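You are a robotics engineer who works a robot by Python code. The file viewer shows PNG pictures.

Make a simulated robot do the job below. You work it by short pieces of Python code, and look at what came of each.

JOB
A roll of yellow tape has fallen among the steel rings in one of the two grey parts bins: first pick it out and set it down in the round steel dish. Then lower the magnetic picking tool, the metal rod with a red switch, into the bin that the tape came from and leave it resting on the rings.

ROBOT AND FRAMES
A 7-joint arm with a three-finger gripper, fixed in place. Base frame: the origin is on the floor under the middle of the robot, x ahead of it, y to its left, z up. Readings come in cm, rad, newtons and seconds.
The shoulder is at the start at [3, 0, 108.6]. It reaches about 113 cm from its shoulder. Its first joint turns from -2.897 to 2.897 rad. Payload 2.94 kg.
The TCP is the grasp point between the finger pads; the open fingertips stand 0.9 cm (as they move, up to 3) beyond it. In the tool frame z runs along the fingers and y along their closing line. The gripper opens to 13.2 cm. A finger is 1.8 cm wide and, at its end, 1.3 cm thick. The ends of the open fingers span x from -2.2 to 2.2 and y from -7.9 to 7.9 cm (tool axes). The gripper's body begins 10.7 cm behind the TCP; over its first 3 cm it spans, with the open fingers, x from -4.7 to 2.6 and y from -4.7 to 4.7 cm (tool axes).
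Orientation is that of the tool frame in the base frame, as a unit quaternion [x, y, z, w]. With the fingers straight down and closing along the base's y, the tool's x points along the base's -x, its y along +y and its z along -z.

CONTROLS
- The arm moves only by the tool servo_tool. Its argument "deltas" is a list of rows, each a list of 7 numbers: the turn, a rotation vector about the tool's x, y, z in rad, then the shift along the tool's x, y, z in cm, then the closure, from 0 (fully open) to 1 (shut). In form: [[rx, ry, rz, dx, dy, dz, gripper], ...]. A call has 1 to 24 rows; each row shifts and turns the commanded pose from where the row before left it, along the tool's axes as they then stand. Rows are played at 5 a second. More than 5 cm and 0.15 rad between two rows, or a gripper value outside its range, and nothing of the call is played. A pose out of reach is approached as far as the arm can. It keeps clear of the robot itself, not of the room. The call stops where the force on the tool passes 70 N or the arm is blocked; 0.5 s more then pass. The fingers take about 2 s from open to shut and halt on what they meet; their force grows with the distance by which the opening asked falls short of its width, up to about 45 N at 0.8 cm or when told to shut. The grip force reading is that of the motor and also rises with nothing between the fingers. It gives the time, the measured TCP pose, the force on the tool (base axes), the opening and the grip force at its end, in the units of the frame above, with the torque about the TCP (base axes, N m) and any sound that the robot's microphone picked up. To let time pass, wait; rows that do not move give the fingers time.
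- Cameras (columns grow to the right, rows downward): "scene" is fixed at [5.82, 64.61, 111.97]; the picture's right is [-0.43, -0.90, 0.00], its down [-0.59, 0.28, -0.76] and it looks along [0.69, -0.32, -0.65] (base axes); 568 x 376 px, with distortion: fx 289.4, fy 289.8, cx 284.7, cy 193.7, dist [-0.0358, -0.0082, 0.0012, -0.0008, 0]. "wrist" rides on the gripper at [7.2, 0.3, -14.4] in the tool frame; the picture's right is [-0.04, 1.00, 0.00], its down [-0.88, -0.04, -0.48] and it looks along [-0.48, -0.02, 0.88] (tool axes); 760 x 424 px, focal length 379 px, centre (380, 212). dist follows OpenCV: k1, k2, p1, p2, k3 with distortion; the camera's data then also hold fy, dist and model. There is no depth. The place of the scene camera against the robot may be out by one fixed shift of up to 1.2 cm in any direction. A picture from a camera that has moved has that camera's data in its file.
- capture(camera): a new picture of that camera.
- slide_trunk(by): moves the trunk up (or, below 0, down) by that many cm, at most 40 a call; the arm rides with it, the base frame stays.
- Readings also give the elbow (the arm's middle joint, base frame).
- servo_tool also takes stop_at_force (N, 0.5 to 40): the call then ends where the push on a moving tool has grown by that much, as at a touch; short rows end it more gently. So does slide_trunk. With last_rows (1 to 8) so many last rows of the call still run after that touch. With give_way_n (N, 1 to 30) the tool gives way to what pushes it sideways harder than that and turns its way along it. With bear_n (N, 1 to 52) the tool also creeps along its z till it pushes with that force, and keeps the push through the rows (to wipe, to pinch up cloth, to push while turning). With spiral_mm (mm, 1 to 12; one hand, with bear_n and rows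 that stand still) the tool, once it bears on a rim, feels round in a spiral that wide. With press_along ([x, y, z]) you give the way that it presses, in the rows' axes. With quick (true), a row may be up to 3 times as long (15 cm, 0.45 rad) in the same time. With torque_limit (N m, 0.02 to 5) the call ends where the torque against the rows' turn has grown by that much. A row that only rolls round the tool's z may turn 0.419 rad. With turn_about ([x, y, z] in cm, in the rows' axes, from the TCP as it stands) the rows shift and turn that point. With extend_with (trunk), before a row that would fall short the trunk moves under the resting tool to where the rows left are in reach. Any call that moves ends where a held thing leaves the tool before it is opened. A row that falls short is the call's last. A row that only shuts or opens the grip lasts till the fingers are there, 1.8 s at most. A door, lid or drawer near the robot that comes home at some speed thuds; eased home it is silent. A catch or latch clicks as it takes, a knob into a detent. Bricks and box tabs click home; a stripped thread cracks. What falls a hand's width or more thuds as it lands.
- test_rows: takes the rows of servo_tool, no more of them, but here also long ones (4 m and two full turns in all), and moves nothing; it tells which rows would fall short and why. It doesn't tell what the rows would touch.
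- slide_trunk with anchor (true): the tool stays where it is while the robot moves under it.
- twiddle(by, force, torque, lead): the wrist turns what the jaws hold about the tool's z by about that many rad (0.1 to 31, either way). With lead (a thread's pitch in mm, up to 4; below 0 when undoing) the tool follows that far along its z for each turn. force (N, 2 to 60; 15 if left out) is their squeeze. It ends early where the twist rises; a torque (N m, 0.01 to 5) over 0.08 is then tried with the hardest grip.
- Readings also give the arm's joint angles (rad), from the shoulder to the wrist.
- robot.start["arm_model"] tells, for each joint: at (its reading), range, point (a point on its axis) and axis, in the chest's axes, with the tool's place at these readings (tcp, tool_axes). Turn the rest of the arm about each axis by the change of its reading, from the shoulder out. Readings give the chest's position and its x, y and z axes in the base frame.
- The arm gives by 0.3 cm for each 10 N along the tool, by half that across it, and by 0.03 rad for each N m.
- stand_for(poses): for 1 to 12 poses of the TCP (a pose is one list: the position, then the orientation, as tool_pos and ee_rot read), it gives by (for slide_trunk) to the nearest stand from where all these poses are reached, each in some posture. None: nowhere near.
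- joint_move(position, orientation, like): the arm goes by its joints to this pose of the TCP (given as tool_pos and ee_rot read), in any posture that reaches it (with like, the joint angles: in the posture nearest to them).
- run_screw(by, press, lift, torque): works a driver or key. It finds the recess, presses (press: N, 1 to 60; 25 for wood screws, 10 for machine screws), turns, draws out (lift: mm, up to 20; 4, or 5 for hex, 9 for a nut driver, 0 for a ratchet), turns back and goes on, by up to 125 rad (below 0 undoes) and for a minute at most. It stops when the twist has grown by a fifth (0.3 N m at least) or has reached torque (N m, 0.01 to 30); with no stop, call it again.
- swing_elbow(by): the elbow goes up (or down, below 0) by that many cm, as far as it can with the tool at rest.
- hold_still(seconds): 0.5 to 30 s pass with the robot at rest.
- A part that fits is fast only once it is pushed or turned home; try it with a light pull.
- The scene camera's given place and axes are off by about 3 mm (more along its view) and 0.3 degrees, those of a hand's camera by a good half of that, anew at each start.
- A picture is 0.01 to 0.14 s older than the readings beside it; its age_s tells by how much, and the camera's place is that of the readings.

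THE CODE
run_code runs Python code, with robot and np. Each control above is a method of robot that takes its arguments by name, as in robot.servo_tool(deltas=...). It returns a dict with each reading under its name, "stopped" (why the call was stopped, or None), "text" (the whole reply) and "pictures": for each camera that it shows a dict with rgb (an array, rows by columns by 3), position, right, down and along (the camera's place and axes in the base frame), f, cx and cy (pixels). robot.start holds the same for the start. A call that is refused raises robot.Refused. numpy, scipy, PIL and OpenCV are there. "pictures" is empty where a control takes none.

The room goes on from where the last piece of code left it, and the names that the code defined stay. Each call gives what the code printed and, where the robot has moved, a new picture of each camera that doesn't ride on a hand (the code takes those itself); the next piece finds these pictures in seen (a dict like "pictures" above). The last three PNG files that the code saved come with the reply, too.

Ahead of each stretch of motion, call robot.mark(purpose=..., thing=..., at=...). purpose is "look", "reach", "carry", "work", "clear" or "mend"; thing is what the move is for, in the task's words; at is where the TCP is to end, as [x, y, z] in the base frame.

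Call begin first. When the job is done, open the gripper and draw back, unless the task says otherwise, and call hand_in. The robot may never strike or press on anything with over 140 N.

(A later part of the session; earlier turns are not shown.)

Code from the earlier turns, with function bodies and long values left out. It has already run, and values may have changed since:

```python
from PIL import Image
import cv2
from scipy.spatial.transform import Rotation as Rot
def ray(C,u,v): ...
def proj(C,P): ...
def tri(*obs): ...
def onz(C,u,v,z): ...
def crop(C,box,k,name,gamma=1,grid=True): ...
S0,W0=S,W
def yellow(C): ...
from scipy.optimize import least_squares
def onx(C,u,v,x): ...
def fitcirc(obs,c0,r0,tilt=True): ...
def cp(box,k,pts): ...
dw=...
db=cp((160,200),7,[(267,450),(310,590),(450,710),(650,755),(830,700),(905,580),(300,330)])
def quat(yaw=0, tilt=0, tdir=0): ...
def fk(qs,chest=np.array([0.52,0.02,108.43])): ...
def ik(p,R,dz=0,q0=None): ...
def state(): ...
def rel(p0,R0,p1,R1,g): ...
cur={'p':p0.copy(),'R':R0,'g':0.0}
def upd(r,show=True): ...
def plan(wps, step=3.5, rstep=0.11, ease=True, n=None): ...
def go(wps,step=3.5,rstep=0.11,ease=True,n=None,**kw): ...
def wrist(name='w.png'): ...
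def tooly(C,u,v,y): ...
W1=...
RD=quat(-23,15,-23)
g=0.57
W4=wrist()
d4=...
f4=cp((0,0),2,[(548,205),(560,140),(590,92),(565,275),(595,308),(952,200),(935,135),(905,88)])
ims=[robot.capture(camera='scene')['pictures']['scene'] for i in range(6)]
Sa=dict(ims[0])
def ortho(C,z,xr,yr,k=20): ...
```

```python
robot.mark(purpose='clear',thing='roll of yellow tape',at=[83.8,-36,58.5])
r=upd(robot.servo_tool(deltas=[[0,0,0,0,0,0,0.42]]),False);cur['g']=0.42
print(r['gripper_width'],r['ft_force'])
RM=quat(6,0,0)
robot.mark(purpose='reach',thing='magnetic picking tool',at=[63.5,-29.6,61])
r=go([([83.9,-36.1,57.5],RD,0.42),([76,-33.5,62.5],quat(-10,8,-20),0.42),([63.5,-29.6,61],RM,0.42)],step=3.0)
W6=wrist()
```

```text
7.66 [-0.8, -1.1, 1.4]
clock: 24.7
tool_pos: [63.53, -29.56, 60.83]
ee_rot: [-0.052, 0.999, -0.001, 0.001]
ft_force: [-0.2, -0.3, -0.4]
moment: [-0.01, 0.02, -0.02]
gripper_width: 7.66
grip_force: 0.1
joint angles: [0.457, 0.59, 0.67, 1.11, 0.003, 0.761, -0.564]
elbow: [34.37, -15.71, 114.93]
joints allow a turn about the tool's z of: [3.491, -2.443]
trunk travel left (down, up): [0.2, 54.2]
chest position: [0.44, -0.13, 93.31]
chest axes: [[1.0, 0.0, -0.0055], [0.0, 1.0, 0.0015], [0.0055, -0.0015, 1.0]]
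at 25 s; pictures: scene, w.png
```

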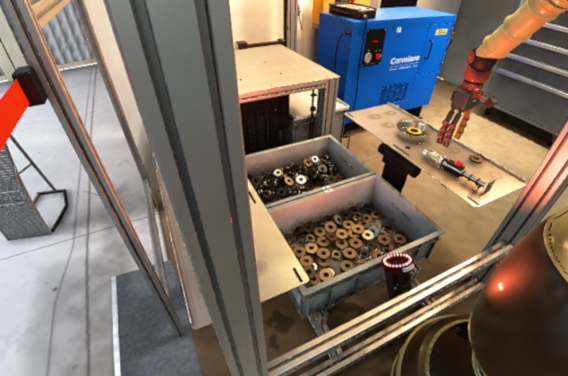

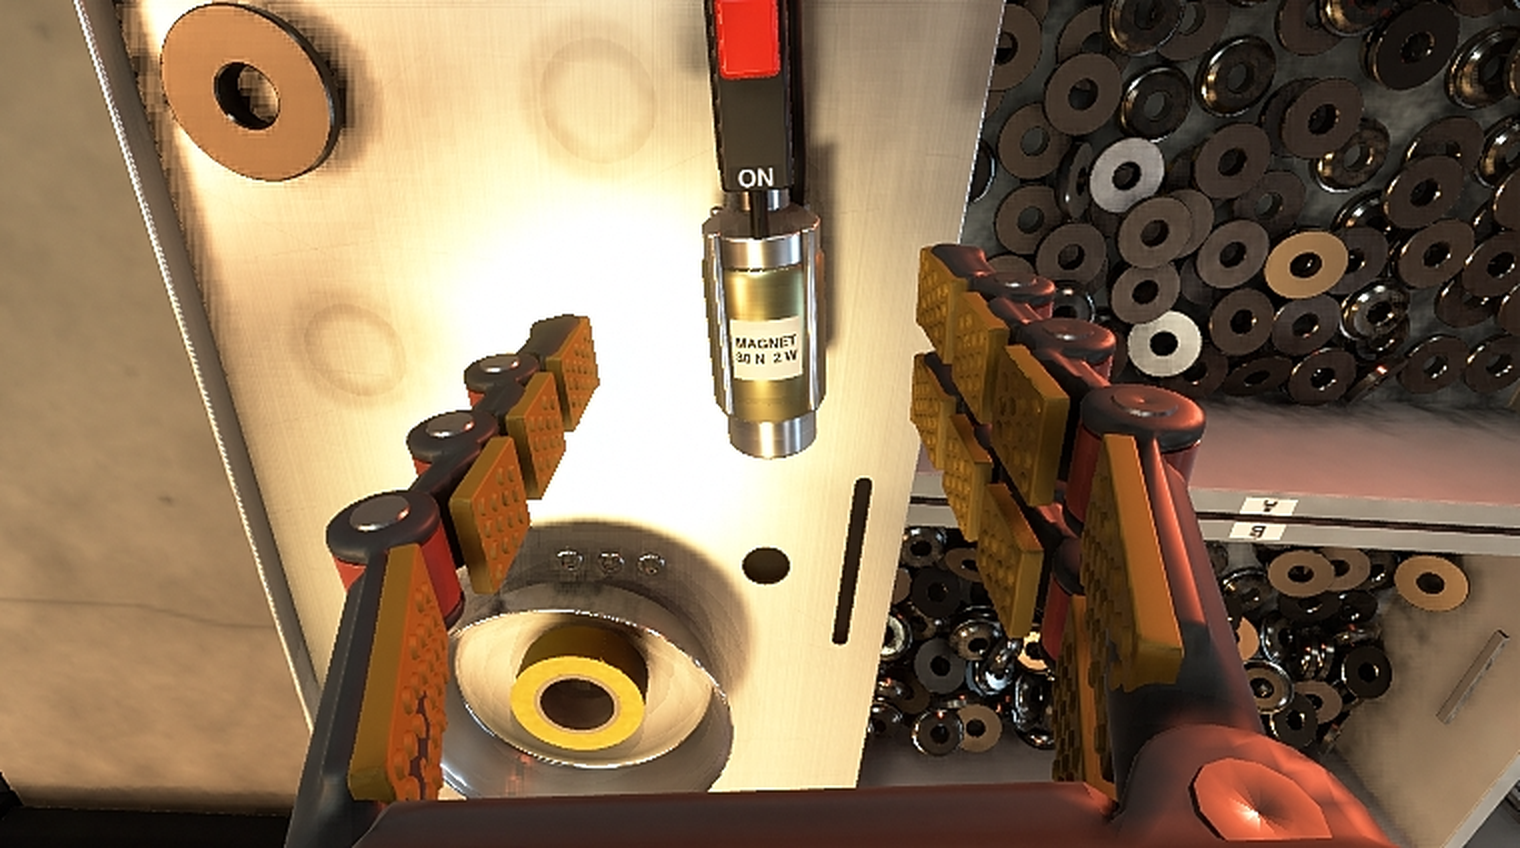

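```python
crop(W6,(320,0,450,240),5,'a.png',gamma=.8)
crop(W0,(225,70,315,185),10,'b.png',gamma=.8)
print('hole',tri((W0,300.3,222),(W6,382.5,282.5)))
print('ON',tri((W0,249.5,83),(W6,377.5,88.5)))
print('label',tri((W0,268,137),(W6,383,174)))
print('label corners',tri((W0,254.5,129.5),(W6,364,159.5)),tri((W0,276,125.5),(W6,401,158)),tri((W0,260.5,148.5),(W6,366,189.5)),tri((W0,282,145.5),(W6,401,188)))
print('slider front',tri((W0,233,53.5),(W6,374.5,38)))
```

```text
hole (array([ 79.18, -28.54,  46.87]), [0.01, 0.01])
ON (array([ 60.58, -30.03,  51.52]), [0.02, 0.02])
label (array([ 66.23, -29.33,  51.2 ]), [0.02, 0.02])
label corners (array([ 65.41, -30.68,  50.92]), [0.02, 0.02]) (array([ 64.98, -28.21,  51.33]), [0.0, 0.0]) (array([ 67.53, -30.43,  51.05]), [0.04, 0.04]) (array([ 67.24, -28.  ,  51.15]), [0.01, 0.01])
slider front (array([ 57.67, -30.33,  53.47]), [0.01, 0.01])
at 25 s; pictures: a.png, b.png
```

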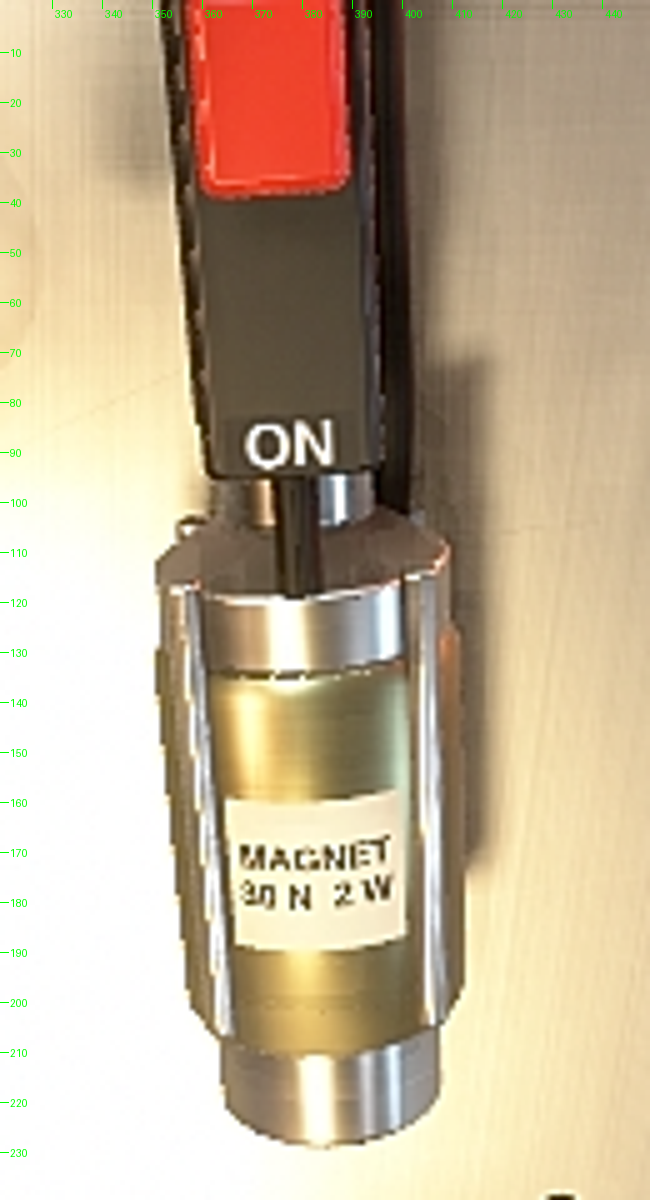

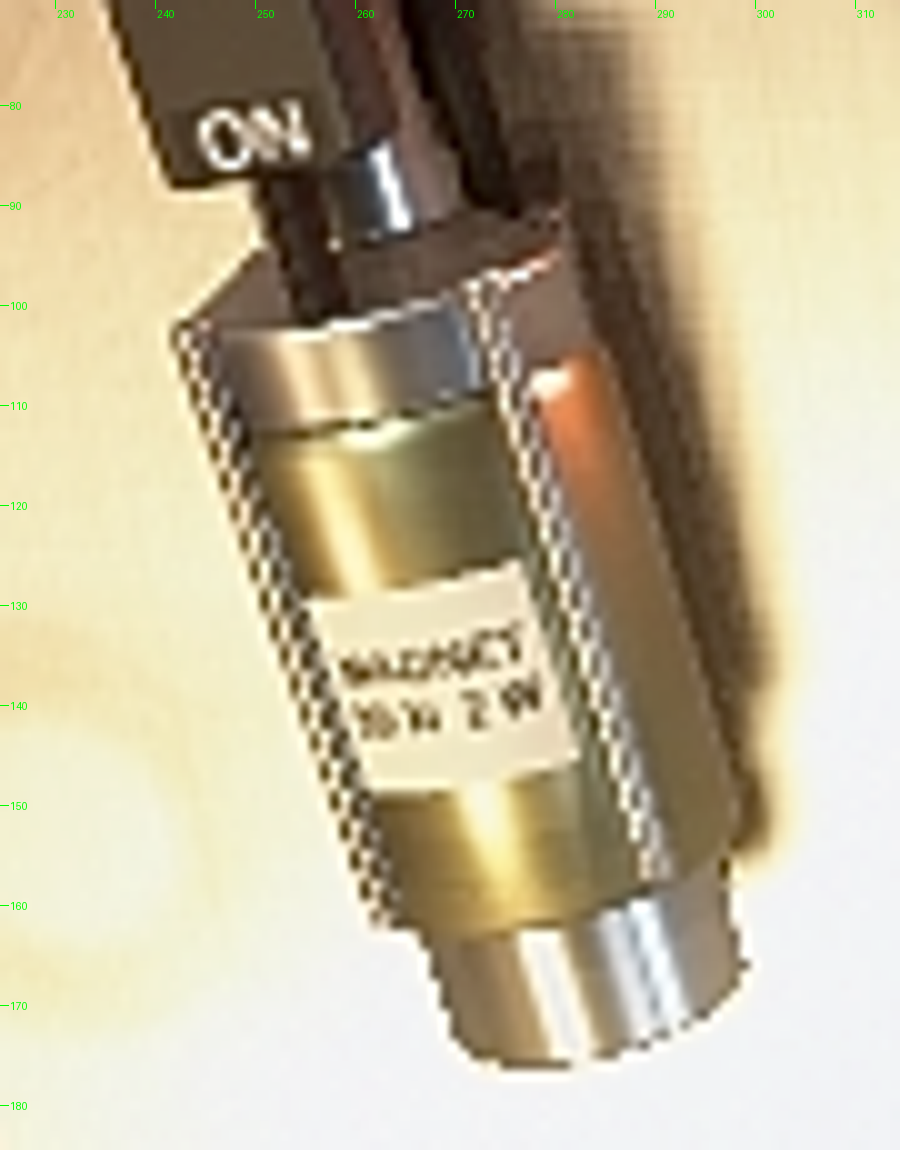

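```python
RM=quat(6.6,0,0)
gm=np.array([64.5,-29.55,50.75])
robot.mark(purpose='reach',thing='magnetic picking tool',at=gm.tolist())
r=go([([64.4,-29.55,54.5],RM,0.46),(gm,RM,0.48)],step=2.0)
if r and not r['stopped'] and abs(r['ft_force'][2])<4:
    r=upd(robot.servo_tool(deltas=[[0,0,0,0,0,0,0.8]]));cur['g']=0.8
W7=wrist()
```

```text
clock: 27.1
tool_pos: [64.36, -29.6, 50.81]
ee_rot: [-0.056, 0.998, 0.001, 0.002]
ft_force: [-1.2, 0.6, 1.6]
moment: [0.0, -0.03, 0.0]
gripper_width: 6.89
grip_force: 0.2
joint angles: [0.452, 0.784, 0.677, 1.004, 0.007, 0.668, -0.569]
elbow: [37.74, -16.99, 107.66]
joints allow a turn about the tool's z of: [3.491, -2.443]
trunk travel left (down, up): [0.2, 54.2]
chest position: [0.46, -0.14, 93.31]
chest axes: [[1.0, 0.0, -0.0057], [0.0, 1.0, 0.0016], [0.0057, -0.0016, 1.0]]
clock: 28.7
tool_pos: [64.33, -29.57, 50.74]
ee_rot: [-0.057, 0.998, 0.003, 0.001]
ft_force: [0.8, 1.1, -0.4]
mean force: [0.21, 0.19, -0.07]
moment: [0.01, 0.01, 0.01]
gripper_width: 4.18
grip_force: 44.8
joint angles: [0.452, 0.784, 0.675, 1.004, 0.009, 0.674, -0.572]
elbow: [37.74, -16.99, 107.66]
joints allow a turn about the tool's z of: [3.491, -2.443]
trunk travel left (down, up): [0.2, 54.2]
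chest position: [0.46, -0.13, 93.31]
chest axes: [[1.0, 0.0, -0.0056], [0.0, 1.0, 0.0015], [0.0056, -0.0015, 1.0]]
at 29 s; pictures: scene, w.png
```

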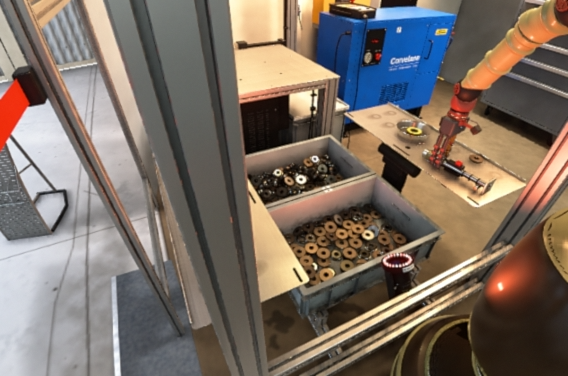

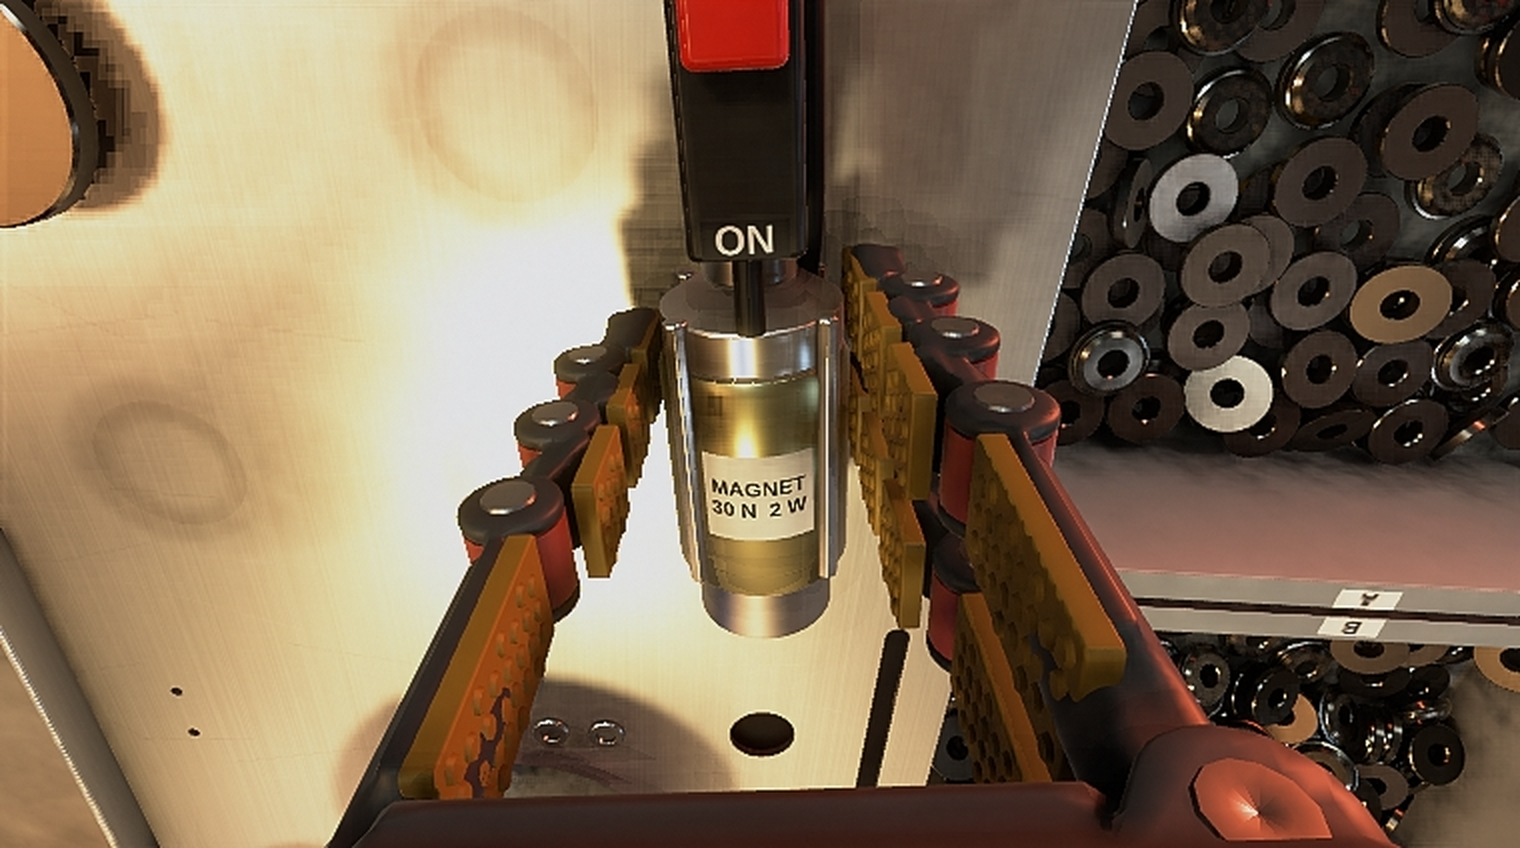

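```python
g=0.8
gp_m=cur['p'].copy();gR_m=cur['R']
robot.mark(purpose='carry',thing='magnetic picking tool',at=[71,9.5,21.6])
r=go([([64.5,-29.2,57],RM,g)],step=1.6)
W8=wrist()
Sx=robot.capture(camera='scene')['pictures']['scene'];crop(Sx,(400,110,520,210),10,'a.png')
def from_ortho(C,px,py,z=17.3): return tuple(proj(C,[46+py/22,-20+px/22,z])[0])
for n,a,b in [('a',(597,539),(599,547)),('or',(722,549),(722,568)),('c',(943,517),(952,523)),('d',(1061,528),(1074,535)),('e',(873,419),(881,424)),('f',(1053,410),(1063,415)),('g',(655,656),(657,673)),('h',(469,613),(469,623)),('i',(1162,594),(1173,600))]:
    print(n,tri((W0,*from_ortho(W0,*a)),(W1,*from_ortho(W1,*b))))
Image.fromarray(ortho(W6,17.6,(46,86),(-20,42),22)).save('b.png')
```

```text
clock: 30.2
tool_pos: [64.57, -29.13, 57.02]
ee_rot: [-0.056, 0.998, -0.001, 0.005]
ft_force: [0.8, 0.0, -6.7]
moment: [0.03, -0.15, 0.01]
gripper_width: 4.26
grip_force: 44.9
joint angles: [0.445, 0.667, 0.667, 1.072, 0.007, 0.721, -0.564]
elbow: [35.8, -15.68, 112.04]
joints allow a turn about the tool's z of: [3.491, -2.443]
trunk travel left (down, up): [0.2, 54.2]
chest position: [0.6, -0.19, 93.3]
chest axes: [[1.0, 0.0, -0.0062], [0.0, 1.0, 0.0018], [0.0062, -0.0018, 1.0]]
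a (array([70.46,  7.1 , 17.72]), [0.11, 0.11])
or (array([70.68, 12.36, 18.61]), [0.07, 0.07])
c (array([69.38, 22.75, 17.81]), [0.14, 0.14])
d (array([69.8 , 27.99, 17.99]), [0.17, 0.17])
e (array([64.96, 19.59, 17.81]), [0.14, 0.14])
f (array([64.49, 27.54, 18.02]), [0.12, 0.12])
g (array([75.61,  9.58, 18.18]), [0.13, 0.13])
h (array([73.81,  1.3 , 17.75]), [0.11, 0.11])
i (array([72.82, 32.6 , 17.82]), [0.13, 0.13])
at 30 s; pictures: scene, w.png, a.png, b.png
```

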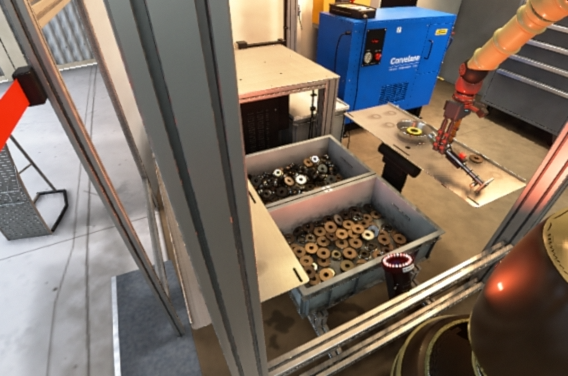

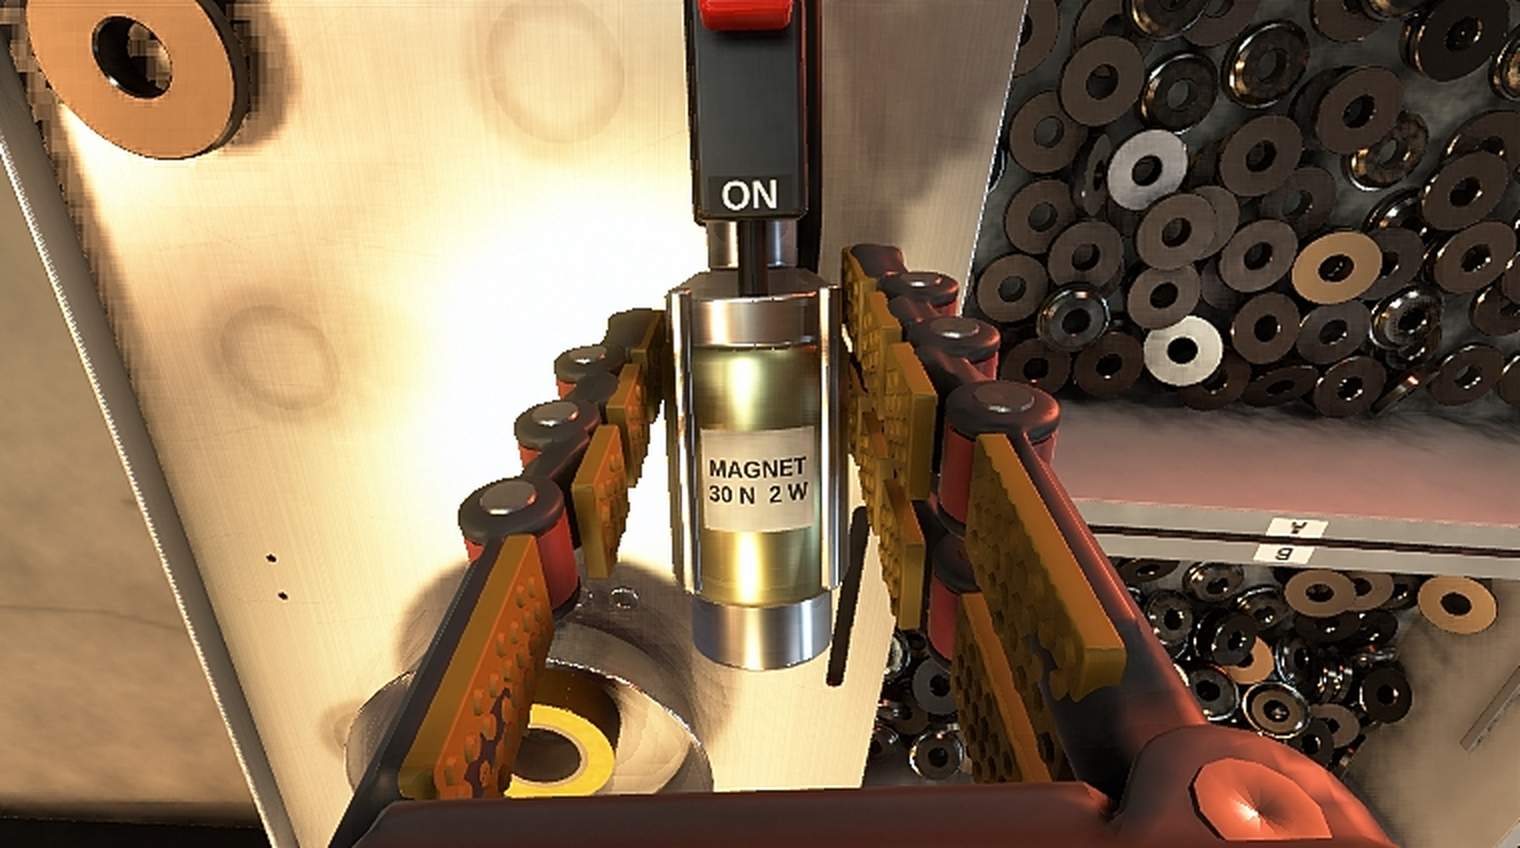

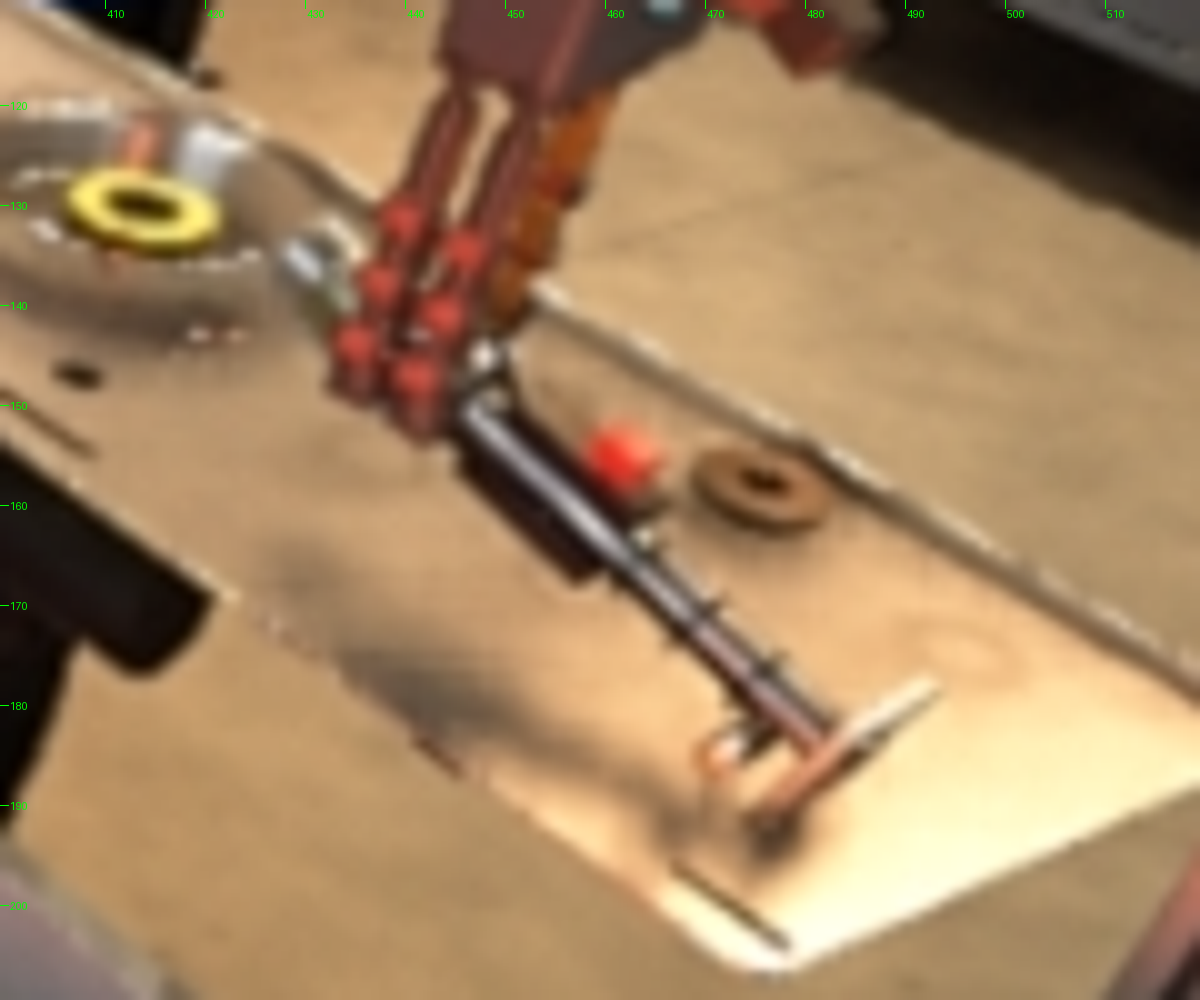

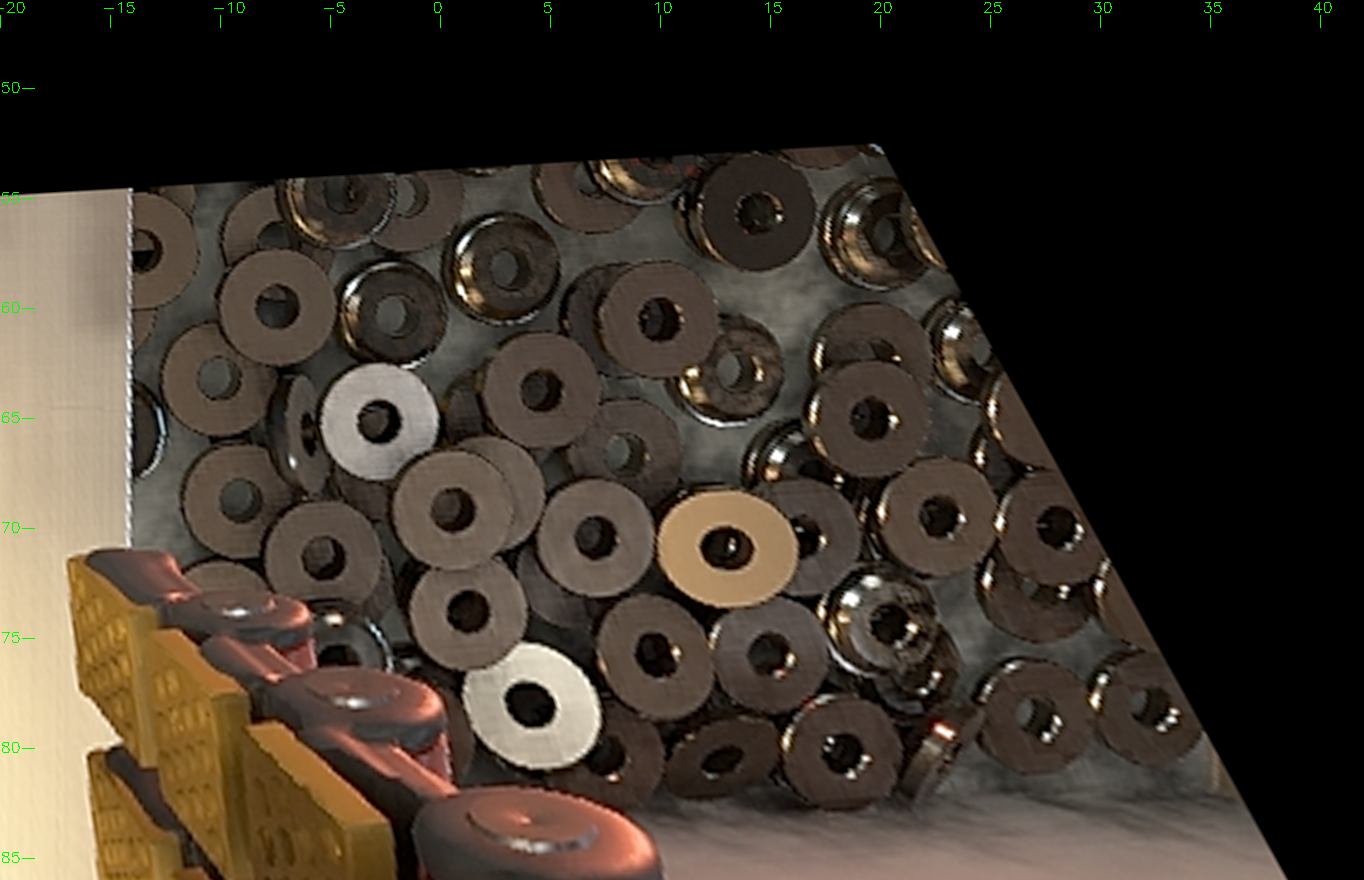

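```python
hs=[robot.hold_still(seconds=0.5)]
print(hs[0]['text'])
upd(hs[0],False)
W9=wrist()
print(np.abs(W9['rgb'].astype(float)-W8['rgb']).mean())
# points on the tool (base frame, as it lay)
pts={'ON':([60.58,-30.03,51.52],(372,119.5),(374.5,97)),'slider':([57.67,-30.33,53.47],(367,34.5),(373,5)),
'l1':([65.3,-30.65,51.0],(351,226.5),(350,214.5)),'l2':([65.02,-28.21,51.1],(405.5,224),(407,212.5)),'l3':([67.53,-30.43,51.05],(354.5,268),(352,264.5)),'l4':([67.24,-28.0,51.12],(406.5,266),(409,263))}
X=np.array([v[0] for v in pts.values()])
def pose(C,uv):
    c=np.array([64.4,-29.55,49.1])
    f=least_squares(lambda p:np.r_[(proj(C,Rot.from_rotvec(p[:3]).apply(X-c)+c+p[3:])-uv).ravel()],np.r_[0,0,0,C['tp']-gp_m])
    return f.x,np.abs(f.fun).max()
for C,i in ((W7,1),(W8,2)):
    p,e=pose(C,np.array([v[i] for v in pts.values()]));c=np.array([64.4,-29.55,49.1])
    print(np.degrees(p[:3]).round(1),p[3:].round(2),e.round(1),'plate bottom',(Rot.from_rotvec(p[:3]).apply(np.array([44.8,-31.9,46.9])-c)+c+p[3:]).round(1))
Sx=robot.capture(camera='scene')['pictures']['scene'];crop(Sx,(455,165,505,205),24,'a.png')
```

```text
clock: 30.7
tool_pos: [64.57, -29.15, 57.0]
ee_rot: [-0.057, 0.998, -0.001, -0.001]
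ft_force: [-0.1, 0.0, -7.5]
mean force: [0.24, -0.13, -7.09]
moment: [0.01, -0.18, -0.04]
gripper_width: 4.26
grip_force: 44.9
joint angles: [0.443, 0.674, 0.661, 1.066, 0.0, 0.733, -0.555]
elbow: [35.83, -15.64, 112.04]
trunk travel left (down, up): [0.2, 54.2]
chest position: [0.62, -0.19, 93.3]
chest axes: [[1.0, 0.0, -0.0064], [0.0, 1.0, 0.0018], [0.0064, -0.0018, 1.0]]
8.965457423038728
[-0.8 -3.8 -0. ] [ 0.42 -0.21 -0.34] 1.4 plate bottom [ 45.4 -32.2  45.3]
[  0.2 -24.9  -1. ] [0.81 0.31 5.94] 3.5 plate bottom [ 48.3 -31.2  44.8]
at 31 s; pictures: scene, w.png, a.png
```

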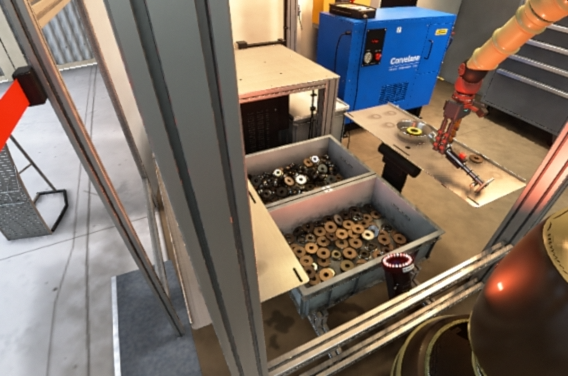

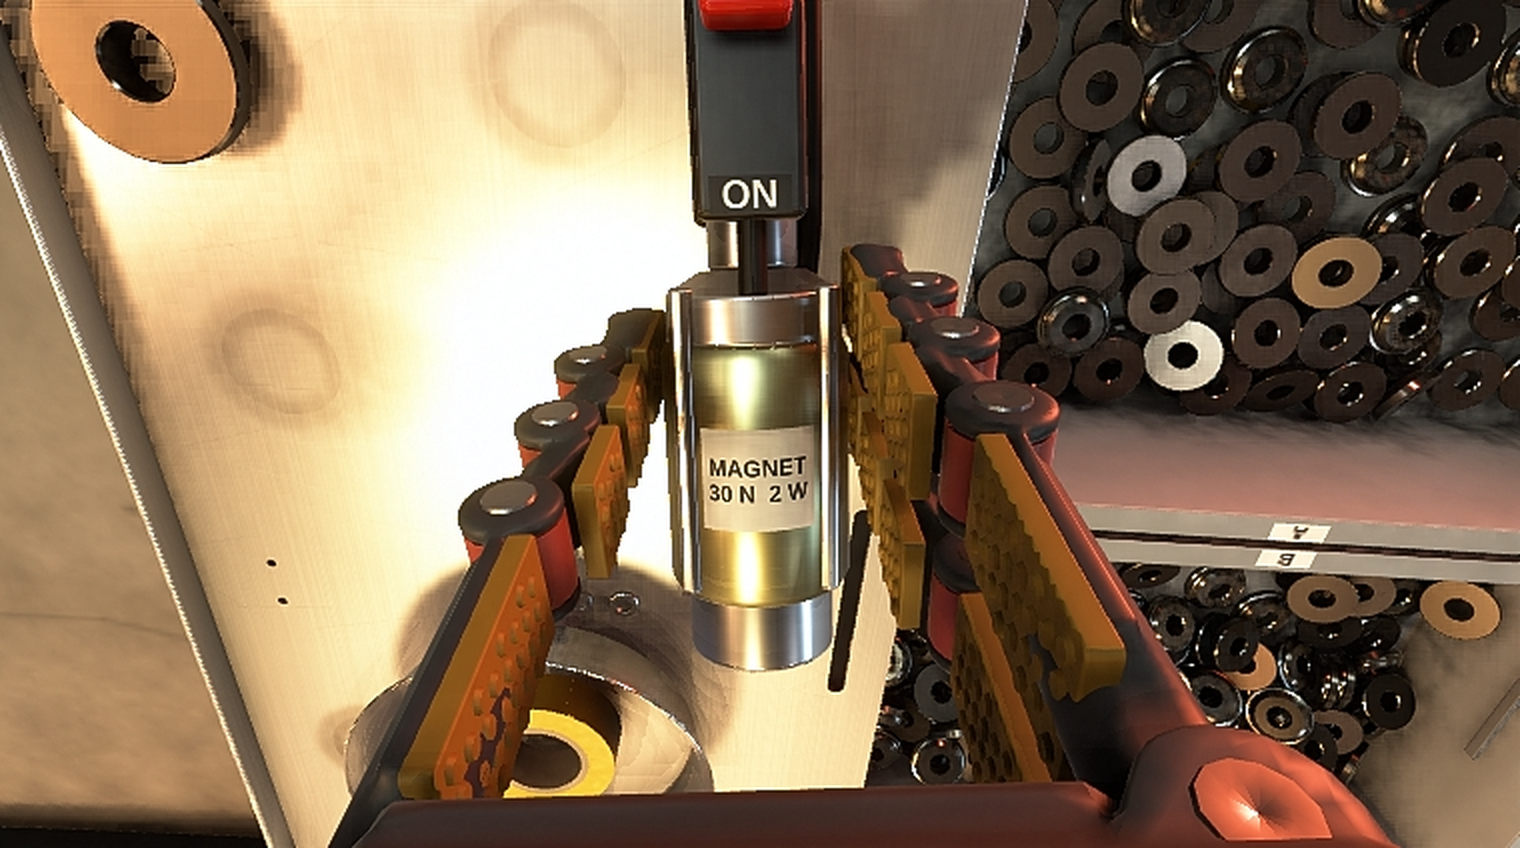

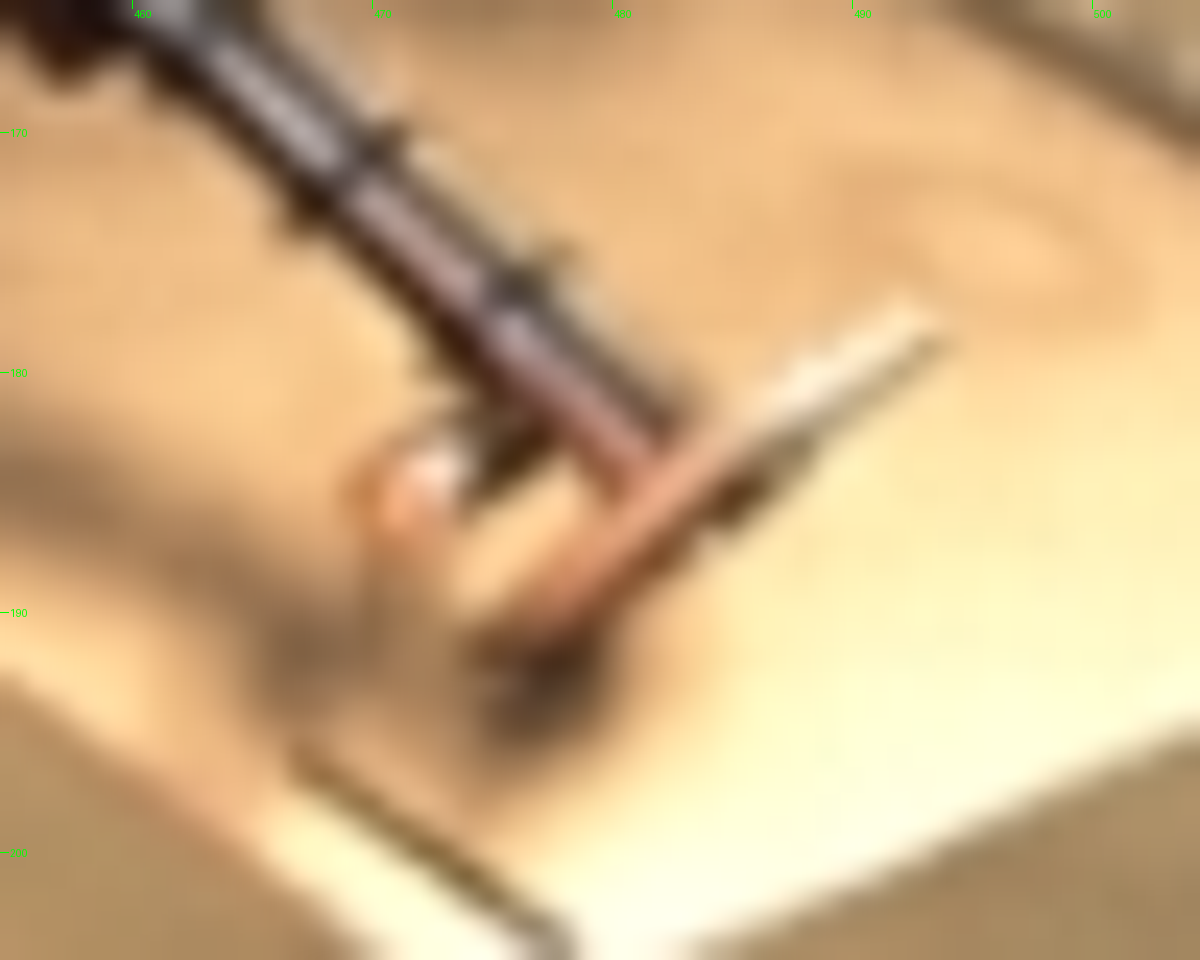

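```python
crop(W7,(310,0,440,170),7,'a.png',gamma=.5)
crop(W0,(210,0,300,110),10,'b.png',gamma=.5)
crop(W9,(310,0,440,170),7,'c.png',gamma=.5)
def axis_frame(P):
    Rr=Rot.from_euler('z',6.6,degrees=True);return Rr.inv().apply(np.array(P)-[64.4,-29.55,49.1]).round(2)
for z in (47.5,48.3,49.1,51.5):
    print(z,'W7 blackR',axis_frame(onz(W7,411,60,z)),'W6',axis_frame(onz(W6,400.5,60,z)),'W0',axis_frame(onz(W0,269,68,z)),'| housing L,R',axis_frame(onz(W7,343.5,128,z)),axis_frame(onz(W7,401,127,z)),'rod',axis_frame(onz(W7,351,135,z)),axis_frame(onz(W7,398,134,z)))
```

```text
47.5 W7 blackR [-5.26  1.52 -1.6 ] W6 [-4.91  1.57 -1.6 ] W0 [-4.52  1.1  -1.6 ] | housing L,R [-2.4  -1.69 -1.6 ] [-2.33  1.03 -1.6 ] rod [-2.05 -1.35 -1.6 ] [-1.99  0.88 -1.6 ]
48.3 W7 blackR [-5.36  1.47 -0.8 ] W6 [-5.01  1.54 -0.8 ] W0 [-4.59  1.34 -0.8 ] | housing L,R [-2.63 -1.6  -0.8 ] [-2.55  1.   -0.8 ] rod [-2.29 -1.28 -0.8 ] [-2.24  0.85 -0.8 ]
49.1 W7 blackR [-5.45  1.41  0.  ] W6 [-5.1   1.51  0.  ] W0 [-4.66  1.57  0.  ] | housing L,R [-2.85 -1.51  0.  ] [-2.78  0.96  0.  ] rod [-2.53 -1.22  0.  ] [-2.48  0.82  0.  ]
51.5 W7 blackR [-5.74  1.23  2.4 ] W6 [-5.39  1.4   2.4 ] W0 [-4.87  2.26  2.4 ] | housing L,R [-3.53 -1.26  2.4 ] [-3.47  0.84  2.4 ] rod [-3.26 -1.    2.4 ] [-3.21  0.72  2.4 ]
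at 31 s; pictures: a.png, b.png, c.png
```

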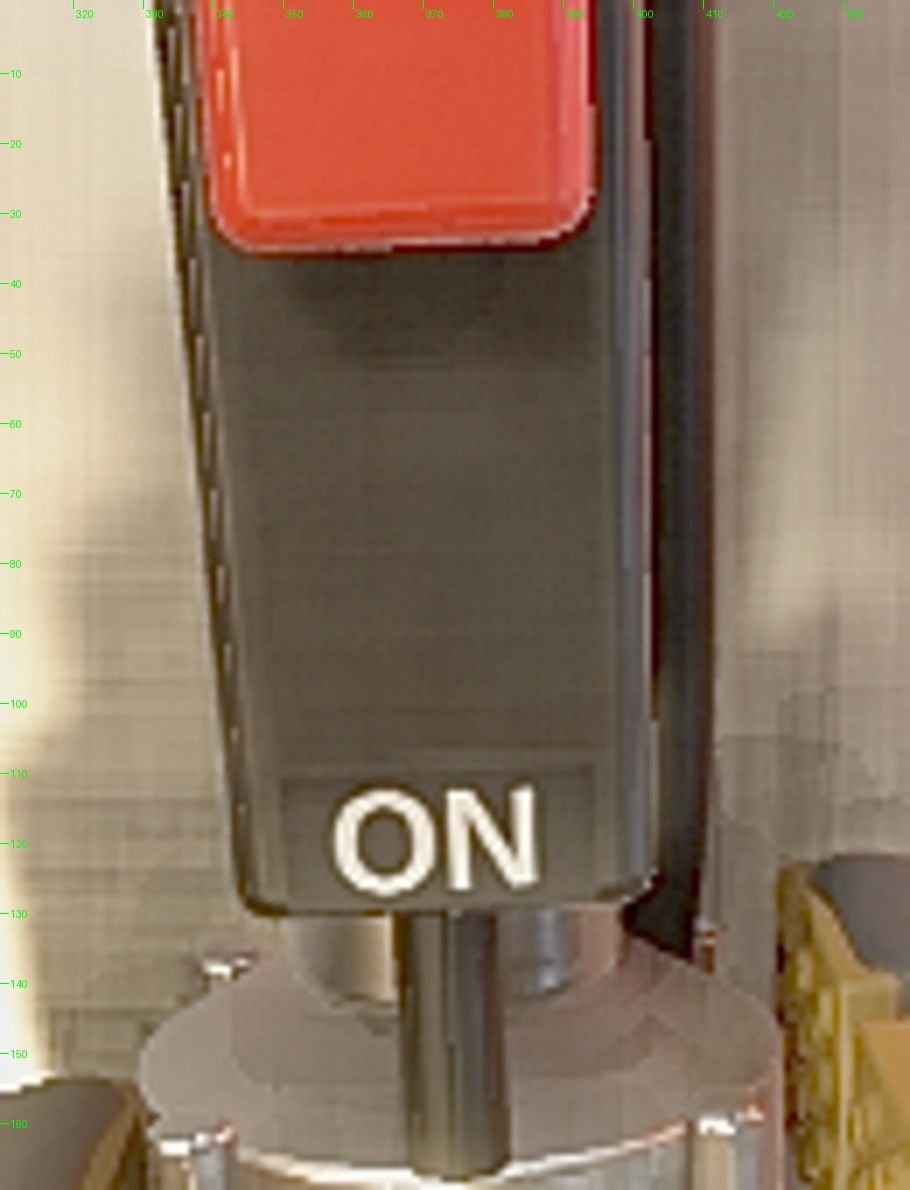

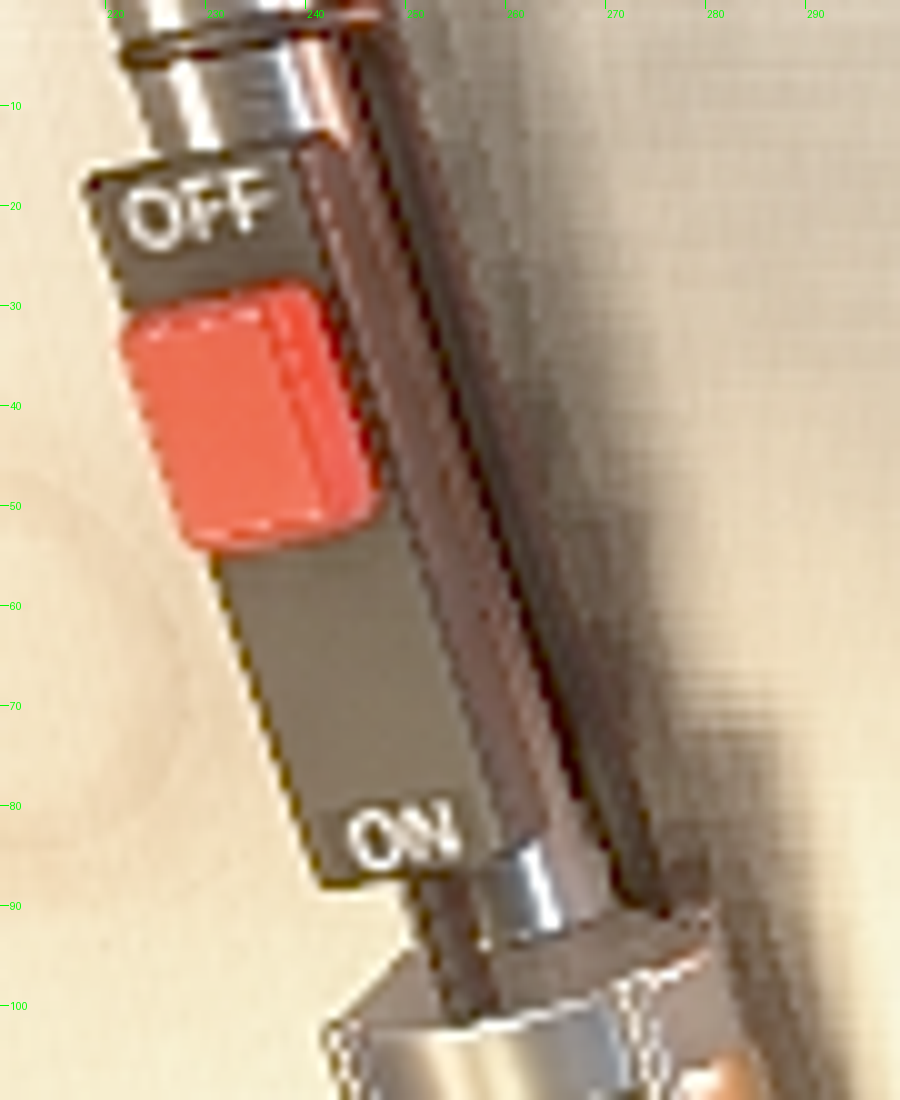

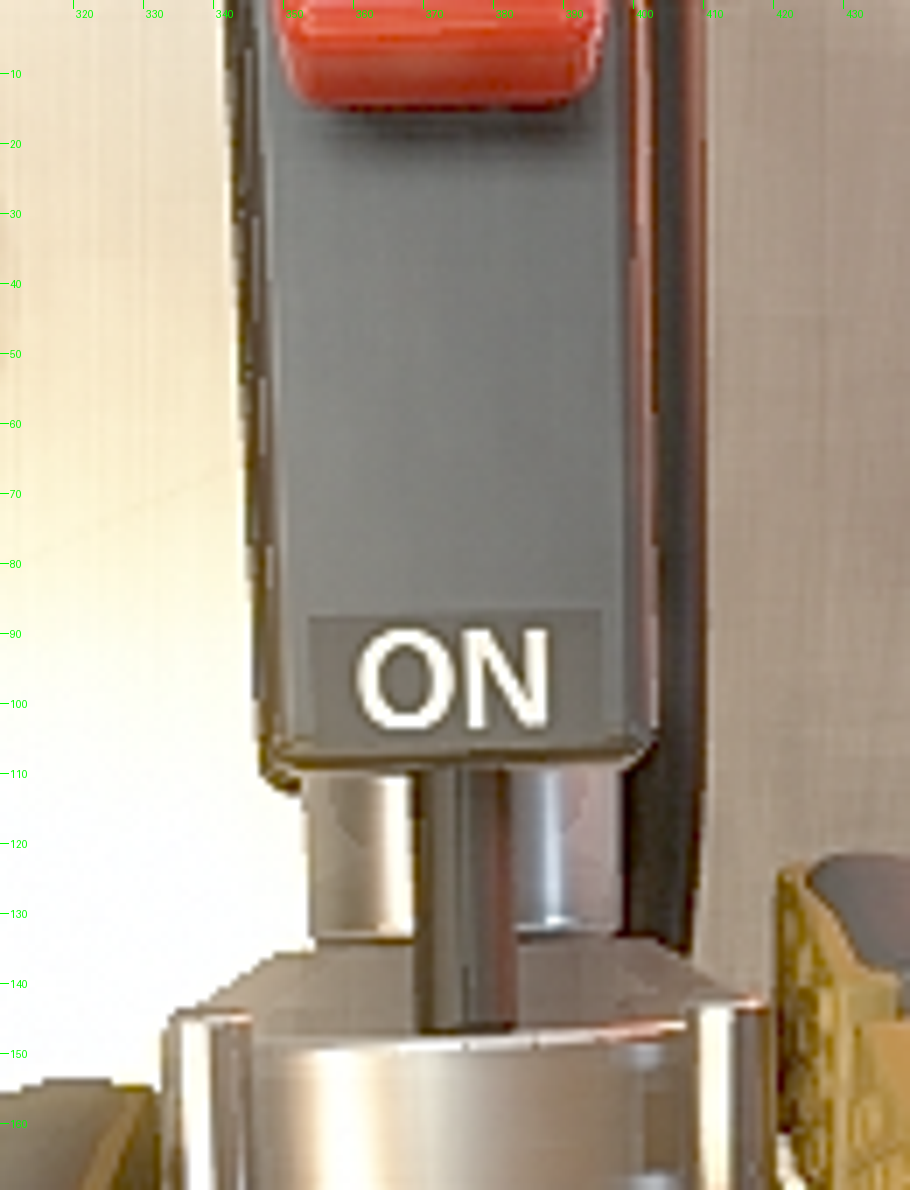

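```python
robot.mark(purpose='mend',thing='magnetic picking tool',at=[64.4,-29.55,50.75])
r=go([([64.45,-29.5,52.2],RM,g)],step=1.6)
r=go([([64.4,-29.55,50.3],RM,g)],step=0.35,ease=False,stop_at_force=6)
W10=wrist()
```

```text
clock: 32.2
tool_pos: [64.39, -29.46, 52.22]
ee_rot: [-0.055, 0.998, 0.0, -0.005]
ft_force: [-0.2, 0.3, -6.5]
moment: [0.08, 0.14, -0.16]
gripper_width: 4.26
grip_force: 44.8
joint angles: [0.449, 0.764, 0.663, 1.018, -0.005, 0.698, -0.553]
elbow: [37.41, -16.48, 108.41]
joints allow a turn about the tool's z of: [3.491, -2.443]
trunk travel left (down, up): [0.2, 54.2]
chest position: [0.61, -0.19, 93.3]
chest axes: [[1.0, 0.0, -0.0063], [0.0, 1.0, 0.0018], [0.0063, -0.0018, 1.0]]
clock: 34.1
tool_pos: [64.46, -29.47, 50.87]
ee_rot: [-0.058, 0.998, -0.001, 0.001]
ft_force: [1.3, 0.5, -0.2]
moment: [0.11, 0.13, -0.07]
gripper_width: 4.26
grip_force: 45.1
joint angles: [0.449, 0.785, 0.668, 1.009, 0.0, 0.67, -0.565]
elbow: [37.92, -16.78, 107.94]
joints allow a turn about the tool's z of: [3.491, -2.443]
trunk travel left (down, up): [0.2, 54.2]
chest position: [0.56, -0.16, 93.3]
chest axes: [[1.0, 0.0, -0.0057], [0.0, 1.0, 0.0015], [0.0057, -0.0015, 1.0]]
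stopped in row 6: the force on the tool changed by as much as was asked; the commanded pose now lies on the row's line, as far along as the tool got
at 34 s; pictures: scene, w.png
```

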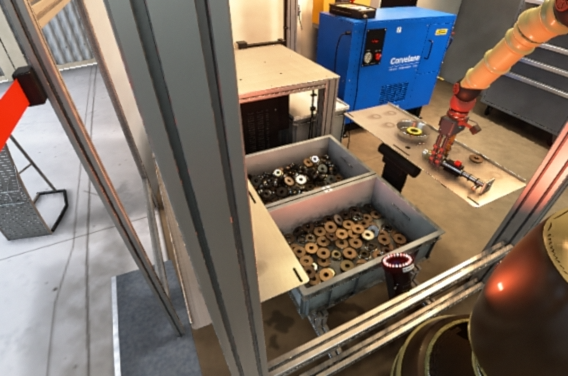

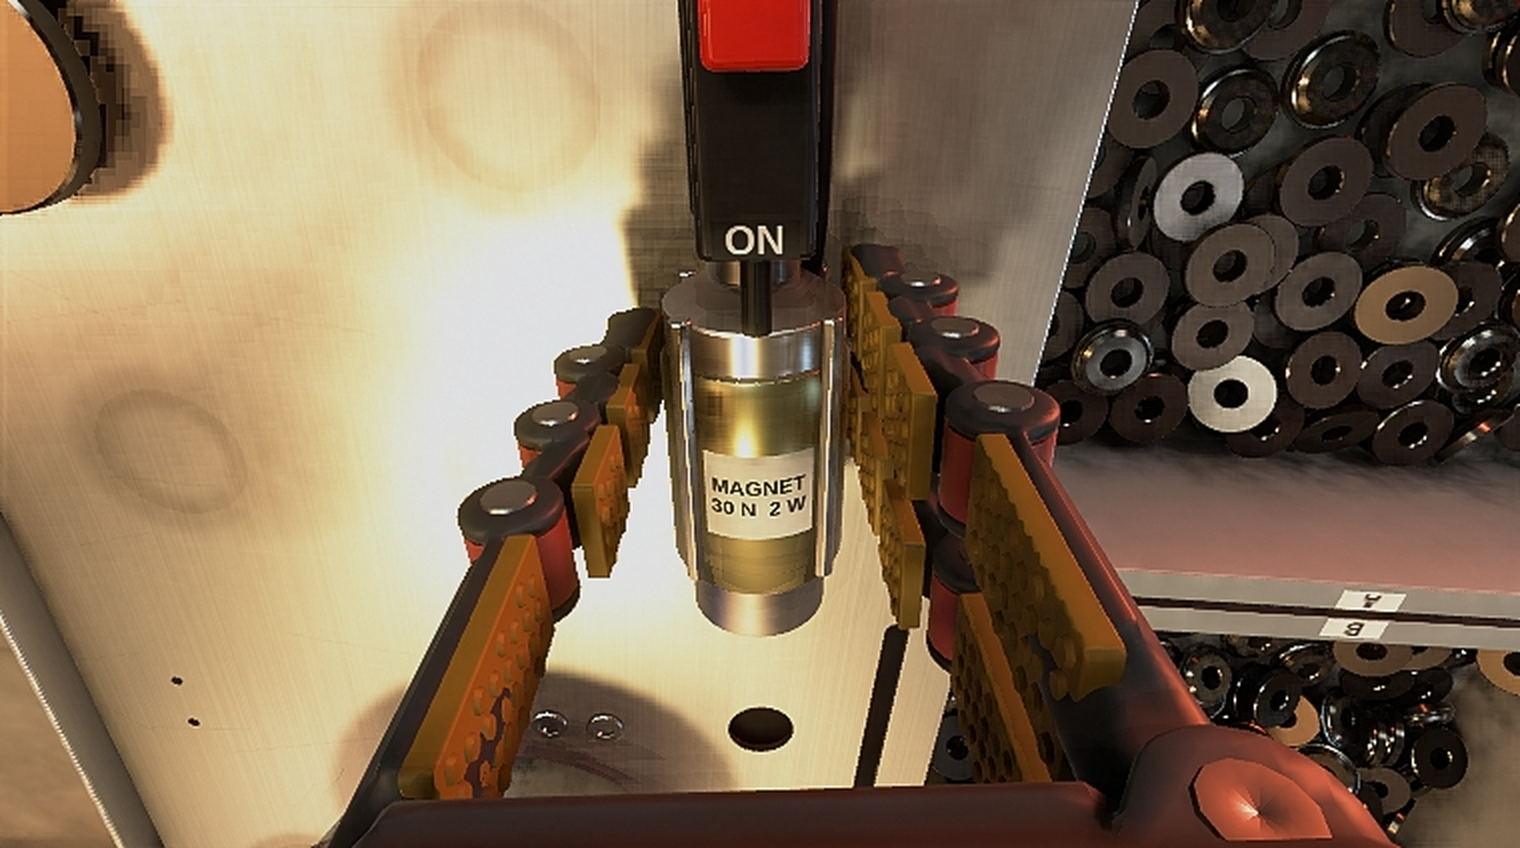

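```python
robot.mark(purpose='mend',thing='magnetic picking tool',at=[59.75,-29.95,50.75])
r=upd(robot.servo_tool(deltas=[[0,0,0,0,0,0,0.57]]),False);cur['g']=0.57
print(r['gripper_width'],r['ft_force'])
RM=quat(4.7,0,0)
r=go([([59.75,-29.95,50.75],RM,0.57)],step=1.8)
W11=wrist()
def intool(C,u,v,z): return C['tR'].inv().apply(onz(C,u,v,z)-C['tp']).round(2)
crop(W11,(290,40,470,300),4,'a.png',gamma=.6)
```

```text
5.65 [0.2, 0.0, 0.0]
clock: 38.6
tool_pos: [59.61, -30.17, 50.92]
ee_rot: [-0.043, 0.999, -0.001, -0.001]
ft_force: [-0.3, 0.1, 0.1]
moment: [0.0, 0.0, 0.0]
gripper_width: 5.65
grip_force: 0.0
joint angles: [0.487, 0.691, 0.733, 1.115, -0.003, 0.597, -0.569]
elbow: [35.63, -17.13, 109.82]
joints allow a turn about the tool's z of: [3.491, -2.443]
trunk travel left (down, up): [0.2, 54.2]
chest position: [0.63, -0.16, 93.3]
chest axes: [[1.0, 0.0, -0.0052], [0.0, 1.0, 0.0016], [0.0052, -0.0016, 1.0]]
at 39 s; pictures: scene, w.png, a.png
```

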